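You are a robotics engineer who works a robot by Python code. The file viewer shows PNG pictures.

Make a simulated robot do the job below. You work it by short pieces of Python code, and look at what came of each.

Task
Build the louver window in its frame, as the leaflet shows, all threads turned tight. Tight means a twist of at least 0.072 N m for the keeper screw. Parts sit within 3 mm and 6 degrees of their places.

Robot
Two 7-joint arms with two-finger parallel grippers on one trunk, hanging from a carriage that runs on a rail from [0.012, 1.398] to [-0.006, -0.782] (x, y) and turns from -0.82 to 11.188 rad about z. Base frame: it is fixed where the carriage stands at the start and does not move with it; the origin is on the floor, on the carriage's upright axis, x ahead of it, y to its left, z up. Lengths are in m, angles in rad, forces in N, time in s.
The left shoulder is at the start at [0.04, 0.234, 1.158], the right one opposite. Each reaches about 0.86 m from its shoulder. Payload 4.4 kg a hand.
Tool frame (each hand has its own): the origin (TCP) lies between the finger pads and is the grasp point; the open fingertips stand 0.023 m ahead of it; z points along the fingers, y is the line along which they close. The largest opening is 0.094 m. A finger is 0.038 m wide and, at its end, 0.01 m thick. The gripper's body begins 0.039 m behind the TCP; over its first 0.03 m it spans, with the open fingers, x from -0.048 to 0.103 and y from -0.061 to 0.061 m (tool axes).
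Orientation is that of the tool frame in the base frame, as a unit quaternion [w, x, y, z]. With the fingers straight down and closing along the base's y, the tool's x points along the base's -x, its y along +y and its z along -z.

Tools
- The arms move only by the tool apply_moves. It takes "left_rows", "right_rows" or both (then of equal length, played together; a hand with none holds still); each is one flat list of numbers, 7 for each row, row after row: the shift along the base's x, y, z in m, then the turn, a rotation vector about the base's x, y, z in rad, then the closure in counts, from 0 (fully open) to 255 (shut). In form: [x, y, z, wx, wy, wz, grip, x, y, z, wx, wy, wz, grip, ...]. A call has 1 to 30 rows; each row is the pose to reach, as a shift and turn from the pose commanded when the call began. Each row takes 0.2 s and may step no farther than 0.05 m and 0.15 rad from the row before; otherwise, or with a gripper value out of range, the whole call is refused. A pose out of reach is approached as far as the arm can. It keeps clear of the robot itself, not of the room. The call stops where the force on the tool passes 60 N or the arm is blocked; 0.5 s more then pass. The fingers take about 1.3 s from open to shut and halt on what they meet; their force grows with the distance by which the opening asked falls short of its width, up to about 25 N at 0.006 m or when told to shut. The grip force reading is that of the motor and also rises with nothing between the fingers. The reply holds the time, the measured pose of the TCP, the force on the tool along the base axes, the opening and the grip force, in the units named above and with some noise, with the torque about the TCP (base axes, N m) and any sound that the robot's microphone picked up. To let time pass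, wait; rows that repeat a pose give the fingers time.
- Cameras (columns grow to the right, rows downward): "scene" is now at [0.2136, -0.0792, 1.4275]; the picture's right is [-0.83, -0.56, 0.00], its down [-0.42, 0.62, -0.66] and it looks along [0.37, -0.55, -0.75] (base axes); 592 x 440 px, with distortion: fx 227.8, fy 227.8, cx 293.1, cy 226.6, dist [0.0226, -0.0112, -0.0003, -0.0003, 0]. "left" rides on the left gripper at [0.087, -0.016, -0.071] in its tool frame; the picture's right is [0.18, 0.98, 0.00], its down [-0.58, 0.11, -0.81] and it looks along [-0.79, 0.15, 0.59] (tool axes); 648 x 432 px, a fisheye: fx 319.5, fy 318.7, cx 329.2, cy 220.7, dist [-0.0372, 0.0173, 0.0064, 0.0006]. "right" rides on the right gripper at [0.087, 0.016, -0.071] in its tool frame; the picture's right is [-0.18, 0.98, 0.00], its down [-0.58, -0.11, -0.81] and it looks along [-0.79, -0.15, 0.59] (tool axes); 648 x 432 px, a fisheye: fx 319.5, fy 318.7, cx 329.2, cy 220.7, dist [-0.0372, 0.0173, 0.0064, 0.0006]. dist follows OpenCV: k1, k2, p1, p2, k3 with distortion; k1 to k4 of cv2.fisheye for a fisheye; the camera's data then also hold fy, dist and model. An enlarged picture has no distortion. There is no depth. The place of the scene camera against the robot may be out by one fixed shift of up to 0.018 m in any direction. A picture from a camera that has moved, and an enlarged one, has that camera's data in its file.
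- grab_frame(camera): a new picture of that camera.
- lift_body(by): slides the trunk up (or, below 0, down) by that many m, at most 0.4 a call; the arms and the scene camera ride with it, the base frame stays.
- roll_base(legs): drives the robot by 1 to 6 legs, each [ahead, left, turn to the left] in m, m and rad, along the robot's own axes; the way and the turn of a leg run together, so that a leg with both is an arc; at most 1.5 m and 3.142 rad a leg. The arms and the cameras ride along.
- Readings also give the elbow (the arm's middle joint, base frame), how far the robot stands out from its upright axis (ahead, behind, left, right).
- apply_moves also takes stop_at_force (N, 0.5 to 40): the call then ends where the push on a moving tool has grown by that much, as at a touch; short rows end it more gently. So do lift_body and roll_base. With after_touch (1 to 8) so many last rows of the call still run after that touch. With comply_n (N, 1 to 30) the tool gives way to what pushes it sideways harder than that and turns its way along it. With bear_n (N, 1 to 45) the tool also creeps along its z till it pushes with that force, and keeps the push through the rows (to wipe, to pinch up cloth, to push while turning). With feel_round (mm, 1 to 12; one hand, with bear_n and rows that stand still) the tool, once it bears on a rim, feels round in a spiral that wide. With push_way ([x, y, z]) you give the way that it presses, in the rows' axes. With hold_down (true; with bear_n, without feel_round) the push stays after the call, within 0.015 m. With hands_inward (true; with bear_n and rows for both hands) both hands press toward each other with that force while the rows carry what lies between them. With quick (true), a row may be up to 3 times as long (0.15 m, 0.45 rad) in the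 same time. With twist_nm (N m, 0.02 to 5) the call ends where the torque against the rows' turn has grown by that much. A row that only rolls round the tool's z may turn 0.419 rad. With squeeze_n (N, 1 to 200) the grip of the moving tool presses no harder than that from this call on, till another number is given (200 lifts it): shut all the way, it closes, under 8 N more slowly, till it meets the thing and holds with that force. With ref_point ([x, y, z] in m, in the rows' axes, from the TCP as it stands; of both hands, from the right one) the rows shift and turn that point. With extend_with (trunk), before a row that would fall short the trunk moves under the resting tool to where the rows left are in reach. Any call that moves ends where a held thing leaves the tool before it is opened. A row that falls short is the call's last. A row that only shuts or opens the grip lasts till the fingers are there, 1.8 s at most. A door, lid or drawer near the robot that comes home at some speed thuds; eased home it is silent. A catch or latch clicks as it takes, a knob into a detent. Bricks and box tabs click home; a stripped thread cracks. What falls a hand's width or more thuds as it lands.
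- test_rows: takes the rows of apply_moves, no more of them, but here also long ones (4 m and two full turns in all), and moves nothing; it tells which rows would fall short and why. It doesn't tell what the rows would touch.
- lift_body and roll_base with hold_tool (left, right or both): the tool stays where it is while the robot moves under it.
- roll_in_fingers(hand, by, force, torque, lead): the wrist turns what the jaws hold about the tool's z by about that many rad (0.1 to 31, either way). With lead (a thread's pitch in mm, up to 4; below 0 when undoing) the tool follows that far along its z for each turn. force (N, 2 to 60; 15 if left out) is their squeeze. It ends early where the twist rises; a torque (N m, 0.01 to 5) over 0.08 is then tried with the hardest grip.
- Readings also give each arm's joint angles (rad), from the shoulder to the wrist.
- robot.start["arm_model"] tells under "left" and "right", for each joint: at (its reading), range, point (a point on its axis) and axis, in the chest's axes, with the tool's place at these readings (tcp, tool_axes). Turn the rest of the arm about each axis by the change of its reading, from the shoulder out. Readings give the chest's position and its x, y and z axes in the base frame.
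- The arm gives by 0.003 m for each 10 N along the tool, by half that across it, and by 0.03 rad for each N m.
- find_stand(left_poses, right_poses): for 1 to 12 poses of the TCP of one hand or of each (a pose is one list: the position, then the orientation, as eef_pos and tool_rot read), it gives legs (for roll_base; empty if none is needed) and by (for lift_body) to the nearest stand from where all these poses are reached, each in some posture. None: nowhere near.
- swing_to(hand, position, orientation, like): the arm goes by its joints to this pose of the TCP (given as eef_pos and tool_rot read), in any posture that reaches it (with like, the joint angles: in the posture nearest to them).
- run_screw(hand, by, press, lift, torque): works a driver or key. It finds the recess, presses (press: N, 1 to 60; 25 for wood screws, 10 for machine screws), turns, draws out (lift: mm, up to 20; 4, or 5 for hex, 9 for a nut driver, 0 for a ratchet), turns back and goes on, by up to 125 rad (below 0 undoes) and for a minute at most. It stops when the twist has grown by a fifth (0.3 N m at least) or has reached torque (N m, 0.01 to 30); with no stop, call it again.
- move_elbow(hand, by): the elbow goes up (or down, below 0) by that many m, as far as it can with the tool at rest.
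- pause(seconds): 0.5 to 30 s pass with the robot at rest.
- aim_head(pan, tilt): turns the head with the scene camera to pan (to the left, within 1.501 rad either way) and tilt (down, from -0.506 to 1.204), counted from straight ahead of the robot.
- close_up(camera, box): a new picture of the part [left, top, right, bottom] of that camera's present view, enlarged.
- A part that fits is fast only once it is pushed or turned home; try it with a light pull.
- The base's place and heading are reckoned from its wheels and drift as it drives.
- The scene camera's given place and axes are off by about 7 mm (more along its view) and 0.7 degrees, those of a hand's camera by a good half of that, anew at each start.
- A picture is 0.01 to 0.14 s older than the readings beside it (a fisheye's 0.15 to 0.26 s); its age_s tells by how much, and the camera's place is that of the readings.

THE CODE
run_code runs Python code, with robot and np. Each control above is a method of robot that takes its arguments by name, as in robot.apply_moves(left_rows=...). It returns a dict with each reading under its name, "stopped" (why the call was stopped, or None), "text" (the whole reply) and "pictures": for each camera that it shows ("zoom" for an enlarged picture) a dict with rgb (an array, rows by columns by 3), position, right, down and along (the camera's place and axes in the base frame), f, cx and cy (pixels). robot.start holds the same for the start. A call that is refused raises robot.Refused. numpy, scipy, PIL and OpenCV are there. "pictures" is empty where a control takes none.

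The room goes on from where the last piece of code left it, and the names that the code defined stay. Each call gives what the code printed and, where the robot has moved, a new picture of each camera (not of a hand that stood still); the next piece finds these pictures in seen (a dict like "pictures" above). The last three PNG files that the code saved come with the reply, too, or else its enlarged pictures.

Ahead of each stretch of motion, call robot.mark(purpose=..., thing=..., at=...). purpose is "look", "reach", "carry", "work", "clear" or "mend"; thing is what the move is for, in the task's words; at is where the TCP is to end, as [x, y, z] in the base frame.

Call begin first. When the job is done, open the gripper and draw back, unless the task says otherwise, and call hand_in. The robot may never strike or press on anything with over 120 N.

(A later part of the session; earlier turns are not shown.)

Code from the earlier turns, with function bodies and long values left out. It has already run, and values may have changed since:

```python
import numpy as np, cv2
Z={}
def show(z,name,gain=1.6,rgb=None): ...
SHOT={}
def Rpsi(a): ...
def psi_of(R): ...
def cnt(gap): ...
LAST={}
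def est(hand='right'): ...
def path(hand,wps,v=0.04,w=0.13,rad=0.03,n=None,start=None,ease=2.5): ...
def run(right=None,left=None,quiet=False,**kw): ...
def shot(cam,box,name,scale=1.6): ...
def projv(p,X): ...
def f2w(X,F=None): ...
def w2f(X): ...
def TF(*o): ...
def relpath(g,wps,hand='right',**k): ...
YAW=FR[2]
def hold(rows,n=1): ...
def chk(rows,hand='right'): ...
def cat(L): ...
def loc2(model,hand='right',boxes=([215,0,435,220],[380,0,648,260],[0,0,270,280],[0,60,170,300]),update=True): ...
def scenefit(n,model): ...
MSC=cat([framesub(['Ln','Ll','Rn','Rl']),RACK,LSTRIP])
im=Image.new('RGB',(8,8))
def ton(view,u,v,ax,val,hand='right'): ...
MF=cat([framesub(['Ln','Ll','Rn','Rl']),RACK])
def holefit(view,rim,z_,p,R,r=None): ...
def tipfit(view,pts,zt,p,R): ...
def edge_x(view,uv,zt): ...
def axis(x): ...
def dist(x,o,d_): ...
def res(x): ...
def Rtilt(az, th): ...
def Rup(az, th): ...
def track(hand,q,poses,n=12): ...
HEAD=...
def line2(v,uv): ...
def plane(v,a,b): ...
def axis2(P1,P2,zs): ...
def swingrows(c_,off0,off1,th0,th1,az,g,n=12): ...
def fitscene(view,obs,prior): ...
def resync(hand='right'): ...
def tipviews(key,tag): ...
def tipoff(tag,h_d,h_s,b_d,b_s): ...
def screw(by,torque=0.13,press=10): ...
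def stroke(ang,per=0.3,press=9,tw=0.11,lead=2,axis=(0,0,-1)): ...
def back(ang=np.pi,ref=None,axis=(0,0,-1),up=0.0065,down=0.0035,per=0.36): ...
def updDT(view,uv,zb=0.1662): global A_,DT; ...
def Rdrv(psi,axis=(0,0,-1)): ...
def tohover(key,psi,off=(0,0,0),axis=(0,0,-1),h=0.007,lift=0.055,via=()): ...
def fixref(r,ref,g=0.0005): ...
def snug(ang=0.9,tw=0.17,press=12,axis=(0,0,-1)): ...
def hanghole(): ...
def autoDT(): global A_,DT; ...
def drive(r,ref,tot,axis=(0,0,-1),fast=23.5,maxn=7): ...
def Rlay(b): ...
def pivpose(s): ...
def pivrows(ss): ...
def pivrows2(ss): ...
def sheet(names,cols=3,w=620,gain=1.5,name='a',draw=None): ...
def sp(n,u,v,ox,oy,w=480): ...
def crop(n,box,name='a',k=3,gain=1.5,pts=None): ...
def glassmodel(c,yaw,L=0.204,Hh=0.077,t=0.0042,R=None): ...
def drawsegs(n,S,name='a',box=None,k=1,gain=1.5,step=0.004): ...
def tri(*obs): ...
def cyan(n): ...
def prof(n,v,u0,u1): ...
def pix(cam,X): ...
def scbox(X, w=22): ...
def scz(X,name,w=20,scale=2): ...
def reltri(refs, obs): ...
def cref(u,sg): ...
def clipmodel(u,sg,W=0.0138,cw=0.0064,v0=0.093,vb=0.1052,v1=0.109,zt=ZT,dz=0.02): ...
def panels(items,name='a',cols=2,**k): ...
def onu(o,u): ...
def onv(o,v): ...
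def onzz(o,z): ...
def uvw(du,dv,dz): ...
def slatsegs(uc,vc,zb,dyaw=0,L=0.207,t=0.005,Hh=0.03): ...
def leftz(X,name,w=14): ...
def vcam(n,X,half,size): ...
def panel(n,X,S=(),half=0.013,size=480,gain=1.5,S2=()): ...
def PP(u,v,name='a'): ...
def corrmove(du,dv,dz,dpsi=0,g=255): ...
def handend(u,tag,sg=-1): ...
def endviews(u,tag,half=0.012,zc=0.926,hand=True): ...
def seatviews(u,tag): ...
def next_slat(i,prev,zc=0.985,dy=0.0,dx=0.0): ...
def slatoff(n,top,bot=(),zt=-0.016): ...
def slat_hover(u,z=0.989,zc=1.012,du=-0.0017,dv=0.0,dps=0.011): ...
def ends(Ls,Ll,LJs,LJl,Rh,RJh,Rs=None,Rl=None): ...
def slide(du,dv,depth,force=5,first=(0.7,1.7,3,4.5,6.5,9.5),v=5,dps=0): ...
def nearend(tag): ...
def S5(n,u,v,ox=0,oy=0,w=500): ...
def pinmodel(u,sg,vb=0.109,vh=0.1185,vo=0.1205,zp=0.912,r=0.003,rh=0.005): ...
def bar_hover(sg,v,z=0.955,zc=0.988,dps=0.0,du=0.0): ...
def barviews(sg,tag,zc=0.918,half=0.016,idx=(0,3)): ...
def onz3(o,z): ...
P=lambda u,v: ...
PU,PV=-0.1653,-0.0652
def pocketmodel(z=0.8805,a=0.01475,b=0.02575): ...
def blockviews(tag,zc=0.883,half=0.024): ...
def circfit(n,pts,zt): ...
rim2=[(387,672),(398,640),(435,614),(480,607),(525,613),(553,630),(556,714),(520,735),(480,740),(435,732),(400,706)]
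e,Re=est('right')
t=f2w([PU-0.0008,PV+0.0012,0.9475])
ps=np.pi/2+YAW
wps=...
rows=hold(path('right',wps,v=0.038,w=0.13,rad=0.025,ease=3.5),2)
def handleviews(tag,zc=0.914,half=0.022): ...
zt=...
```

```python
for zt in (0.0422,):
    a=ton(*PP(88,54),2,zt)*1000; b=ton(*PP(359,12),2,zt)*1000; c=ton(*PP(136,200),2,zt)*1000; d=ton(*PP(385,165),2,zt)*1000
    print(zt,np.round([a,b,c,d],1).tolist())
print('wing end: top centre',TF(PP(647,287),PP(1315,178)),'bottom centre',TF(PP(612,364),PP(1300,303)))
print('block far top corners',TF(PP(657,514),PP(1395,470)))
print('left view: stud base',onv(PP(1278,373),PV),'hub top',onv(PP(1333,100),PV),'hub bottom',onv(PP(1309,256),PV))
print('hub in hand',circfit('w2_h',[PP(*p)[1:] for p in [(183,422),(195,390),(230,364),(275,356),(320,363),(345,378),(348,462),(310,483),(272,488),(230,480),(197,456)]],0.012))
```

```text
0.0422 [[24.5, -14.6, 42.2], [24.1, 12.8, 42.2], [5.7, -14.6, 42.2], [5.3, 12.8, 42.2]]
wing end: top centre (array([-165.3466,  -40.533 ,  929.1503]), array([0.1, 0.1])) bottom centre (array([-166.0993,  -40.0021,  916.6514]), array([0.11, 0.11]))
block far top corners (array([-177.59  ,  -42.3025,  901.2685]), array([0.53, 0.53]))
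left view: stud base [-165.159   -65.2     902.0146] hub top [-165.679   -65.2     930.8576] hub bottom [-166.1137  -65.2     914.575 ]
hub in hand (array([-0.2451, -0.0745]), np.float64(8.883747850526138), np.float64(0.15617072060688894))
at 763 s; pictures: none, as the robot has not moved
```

```python
e0=est()[0].copy()
rows=np.array([np.r_[uvw(0.6,0,-z),0,0,0,255] for z in (0.4,1.2,2.3,3.5,4.8,6.4,8.2,10,11.7,13.2,14.5,15.7,16.9,18,19)])
r=run(right=hold(rows,2),stop_at_force=10)
print('sank',(e0-est()[0])*1000); print([l for l in r['text'].split('\n') if 'heard' in l or 'right_mean' in l])
handleviews('w3_',half=0.026,zc=0.908)
```

```text
aim was [ 0.3905 -1.0501  0.9239]
right est [ 0.3902 -1.051   0.9292] psi 1.5455 | rep-est [0. 0. 0.] [-3.1181  4.9155  5.9819] 
   F [0.4, 0.4, -0.3] T [-0.01, 0.04, -0.04] gap 0.017 24.8 q [0.834, 2.005, -1.401, 2.368, 1.4, -1.011, -0.675]
>> stopped in row 14 (right hand): the force on the tool changed by as much as was asked; the commanded pose now lies on the row's line, as far along as the tool got ['heard: snap', "stopped in row 14 (right hand): the force on the tool changed by as much as was asked; the commanded pose now lies on the row's line, as far along as the tool got"]
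sank [-0.2835  0.9183 13.6571]
['heard: snap']
scene n 565 med px 0.10567881319742017 [-1.0797 -1.9135  0.579  -3.4584  2.0826 -0.3612]
L106 n [38, 50, 156, 156] med 0.2232358400021334 true [ 0.3919 -1.05    0.9298] psi 1.5514 [-0.0126 -0.0002] -est [1.6533 1.0369 0.6022] -rep [1.7 1.  0.6]
tool [-164.565   -65.2557  929.8451] -0.006114914214770506 [-0.0126 -0.0002]
at 766 s; pictures: scene, right, s.png, s2.png, a.png
```

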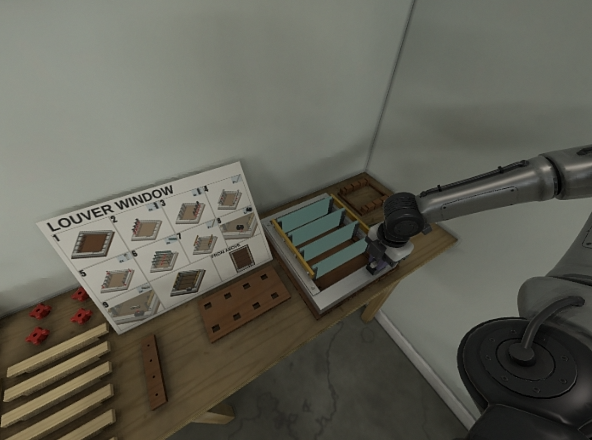

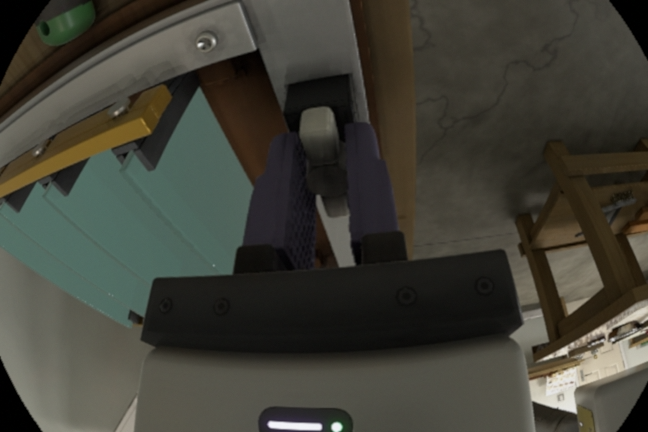

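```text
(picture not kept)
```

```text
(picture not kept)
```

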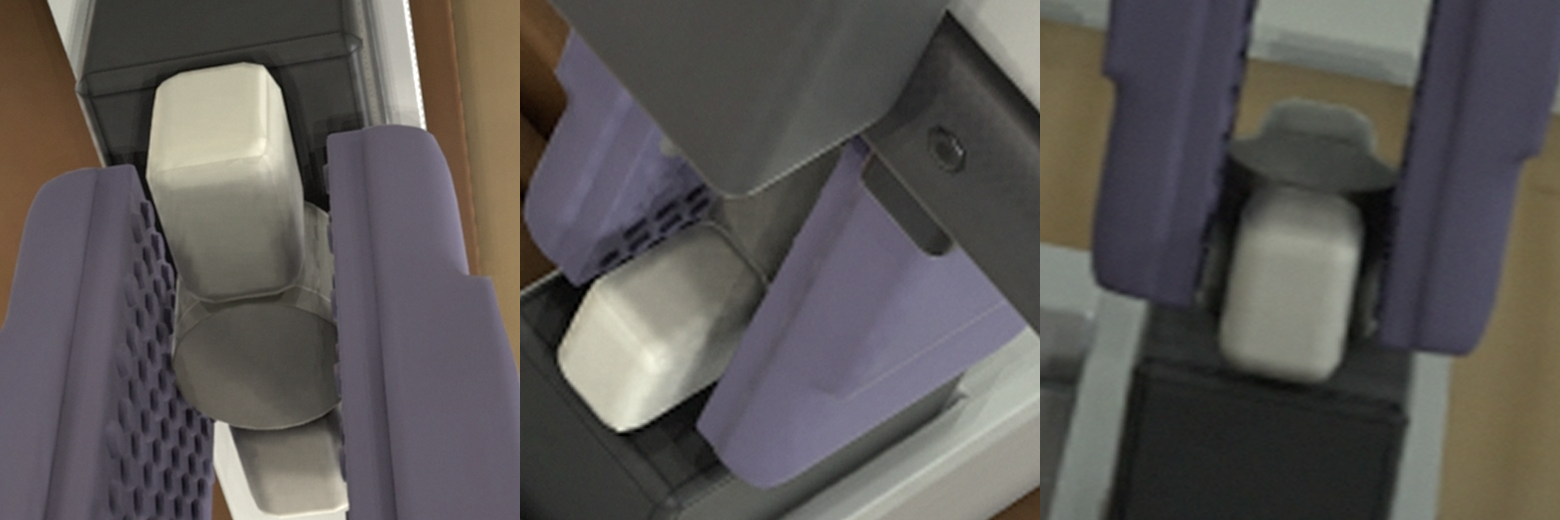

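```python
e,Re=est('right'); g34=cnt(0.034); t=np.array([0.43,-1.20,1.03])
robot.mark(purpose='clear',thing='wing handle',at=list(map(float,t)))
wps=[(e+[0,0,0.045],None,g34),(e+[0.003,-0.03,0.085],None,g34-45),(t,Rpsi(1.42),0)]
rows=relpath(g34,wps,v=0.032,w=0.12,rad=0.025,ease=3); print(np.round(np.c_[rows[:,:3]+e,rows[:,6]],3)); chk(rows)
r=run(right=hold(rows,1))
z=shot('scene',[255,175,410,325],'fin_s',1.8); z2=shot('right',[60,0,500,290],'fin_r',1.6); z3=shot('left',[190,0,335,70],'fin_l',1.6)
show(z,'a',1.4); show(z2,'b',1.5); show(z3,'c',1.4)
```

```text
[[  0.39   -1.051   0.929 162.766]
 [  0.39   -1.051   0.935 162.766]
 [  0.39   -1.051   0.95  162.766]
 [  0.391  -1.055   0.975 156.699]
 [  0.392  -1.072   1.001 131.954]
 [  0.398  -1.098   1.016 101.437]
 [  0.407  -1.127   1.02   72.282]
 [  0.416  -1.156   1.024  43.253]
 [  0.424  -1.181   1.027  19.159]
 [  0.429  -1.195   1.029   4.741]
 [  0.43   -1.2     1.03    0.   ]]
11 every row is in reach
right est [ 0.43 -1.2   1.03] psi 1.4200 | rep-est [-0.8959  1.3947  0.3456] [-7.0781 -1.23   -0.3399] 
   F [-0.8, -0.1, 0.2] T [0.04, -0.01, 0.01] gap 0.0923 0.0 q [0.913, 2.208, -1.288, 1.981, 1.82, -1.187, -1.204]
at 769 s; pictures: scene, right, a.png, b.png, c.png
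```

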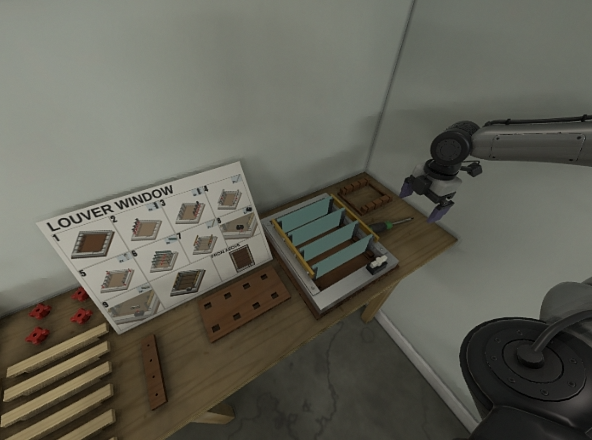

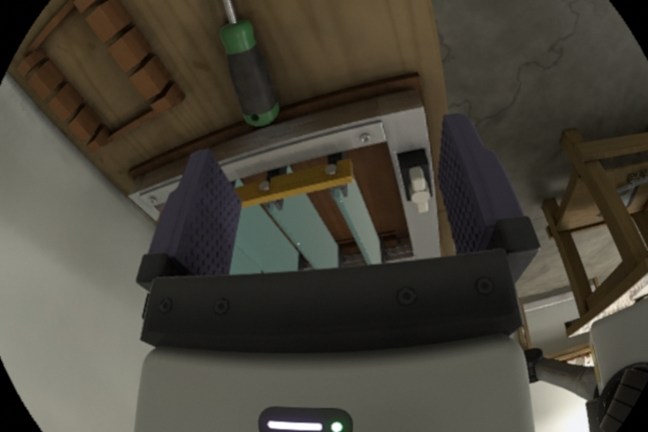

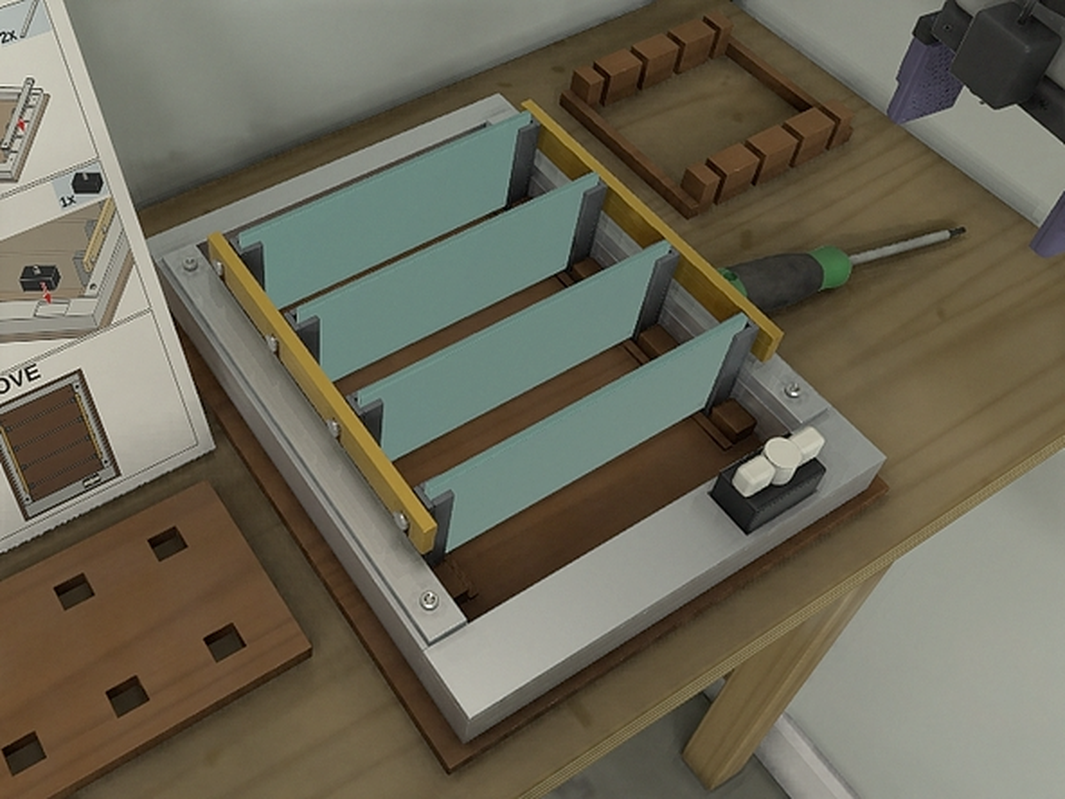

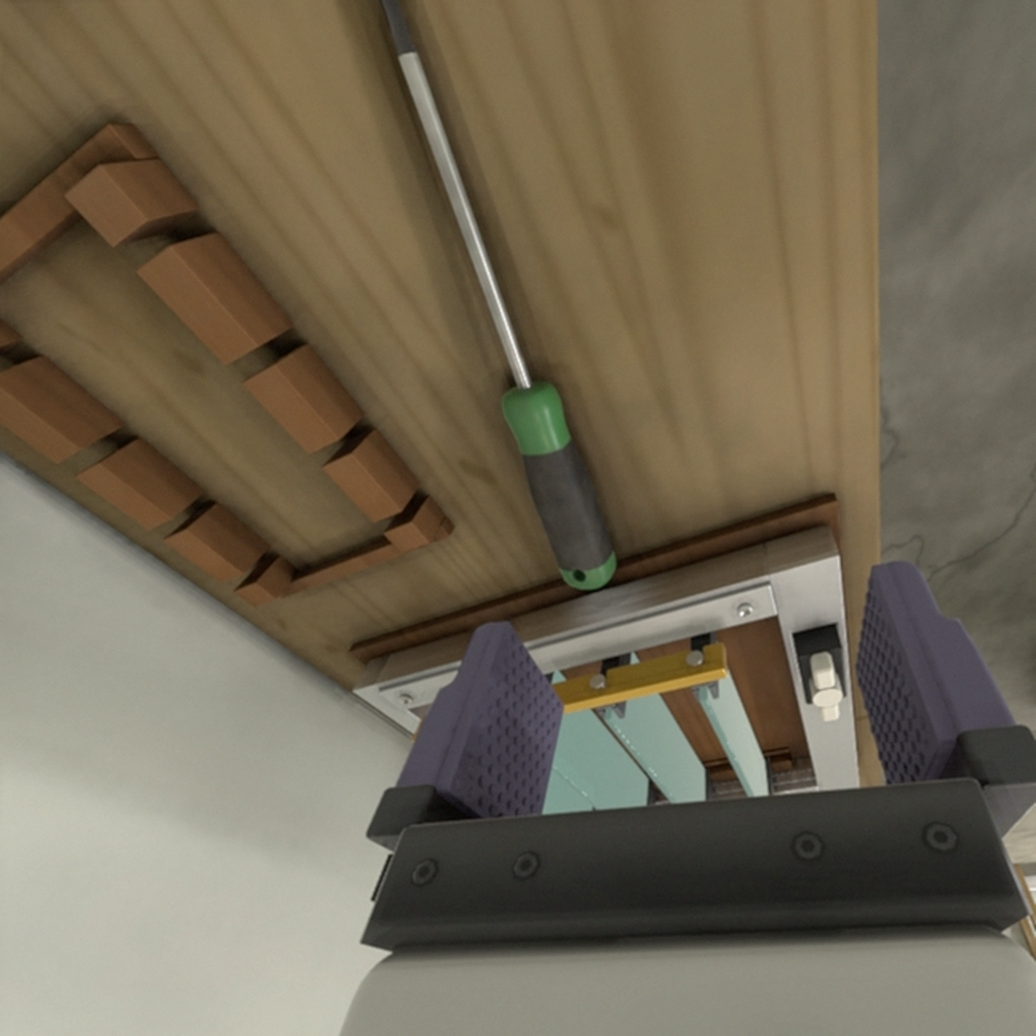

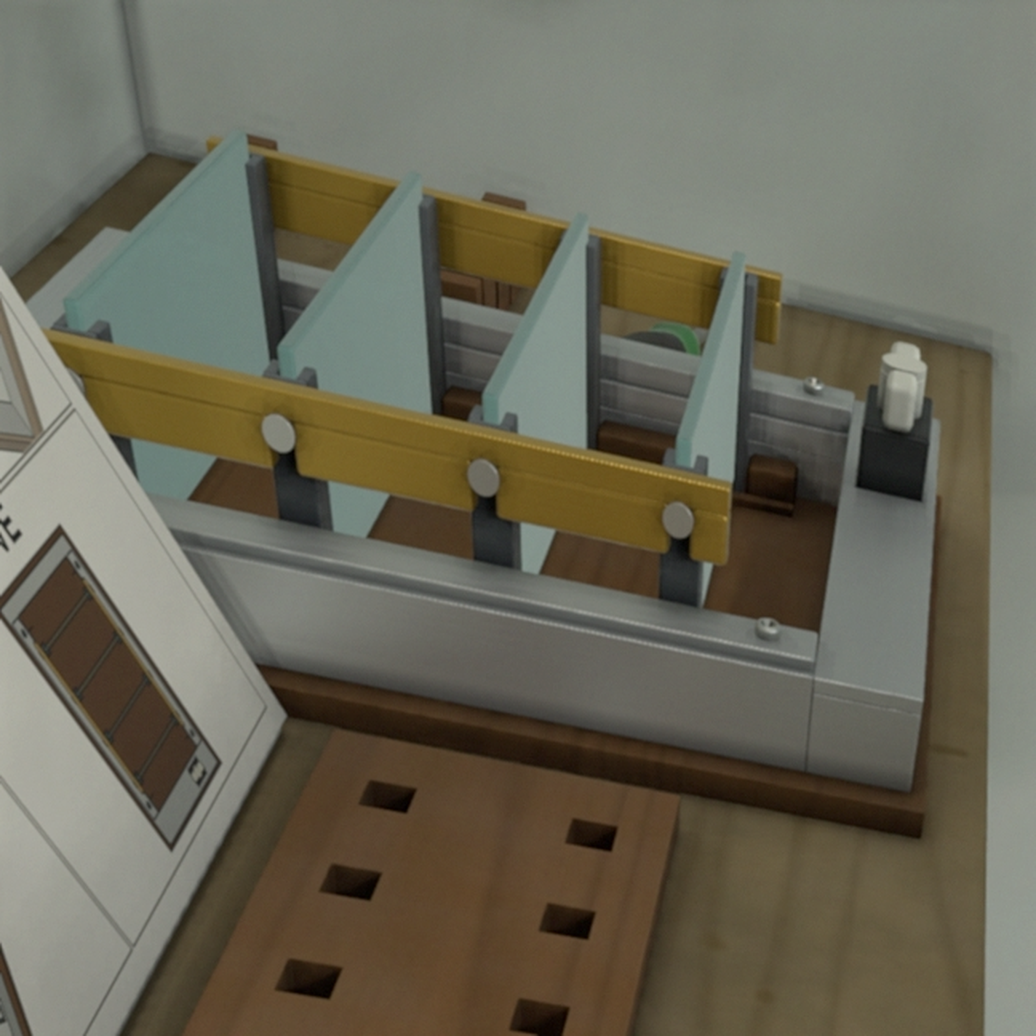

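```python
shot('scene',[230,170,410,330],'sc_b',1.0); scenefit('sc_b',MSC); it=[]
def barmodel(sg,zt=0.9232):
    P=[f2w([i*0.112,sg*0.1137+j*0.004,zt]) for i,j in ((-1,-1),(1,-1),(1,1),(-1,1))]; return [(P[i],P[(i+1)%4]) for i in range(4)]
for sg in (1,-1):
    for u in (-0.102,0.102):
        X=f2w([u,sg*0.112,0.92]); n='fz%d'%len(it); scz(X,n,14,1.0); it.append((n,X,barmodel(sg)))
for k in HEAD:
    n='fz'+k; scz(HEAD[k],n,14,1.0); it.append((n,HEAD[k],()))
X=f2w([PU,PV,0.905]); scz(X,'fzH',20,1.0); leftz(X,'fzHl',16)
q=seen['right']; u,v=projv(q,np.array([X]))[0]; shot('right',[u-50,v-50,u+50,v+50],'fzHr',1.0)
im.save('s.png'); panels(it,'a',half=0.018,cols=4,size=340,gain=1.4)
ax=[(f2w([PU,PV-0.035,0.914]),f2w([PU,PV+0.035,0.914]))]
panels([('fzH',X,ax),('fzHl',X,()),('fzHr',X,())],'b',half=0.04,cols=3,size=450,gain=1.4)
```

```text
scene n 590 med px 0.10303497281038572 [-1.0798 -2.1956  0.4751 -3.9467  2.1354 -0.5339]
at 769 s; pictures: s.png, a.png, b.png
```

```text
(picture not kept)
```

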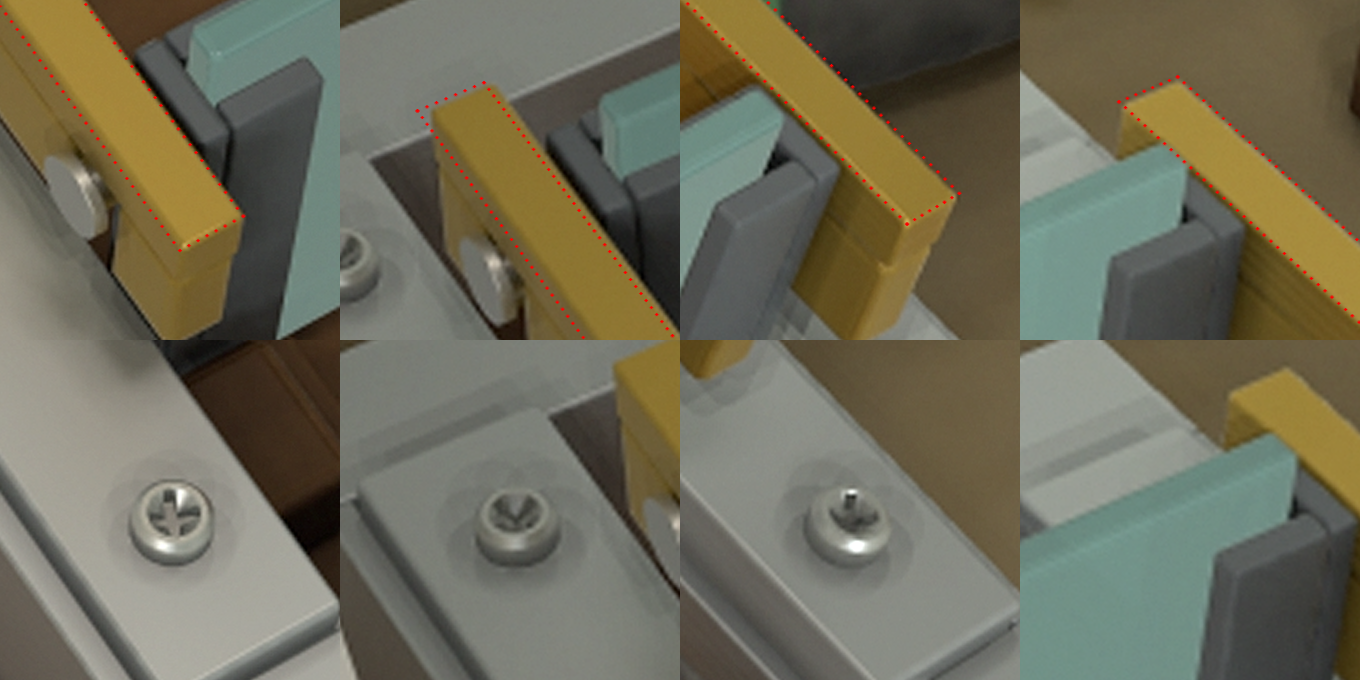

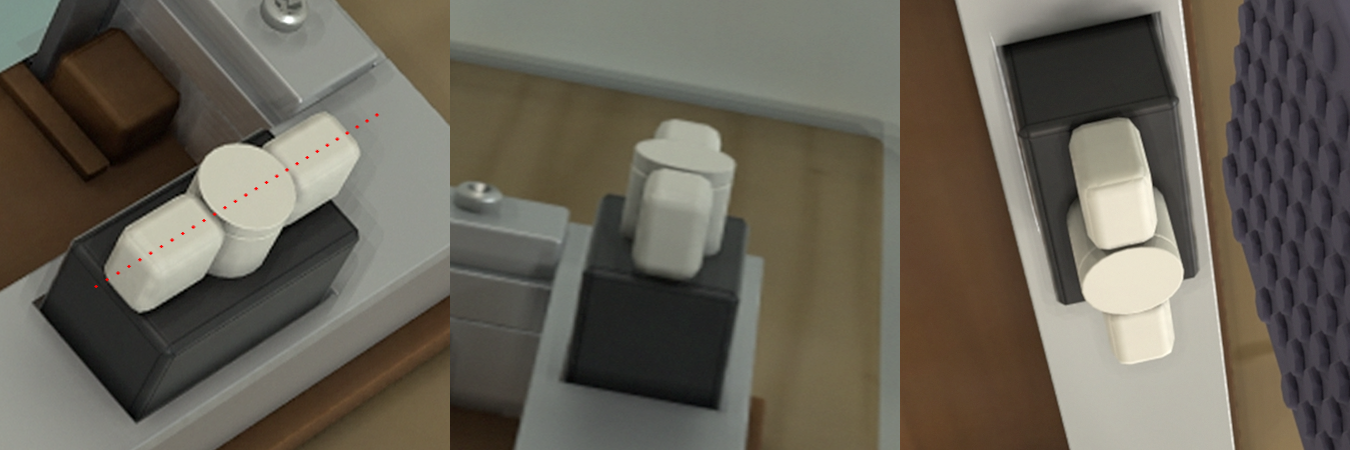

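Request:
hand_in()

```text
Handed in.
```

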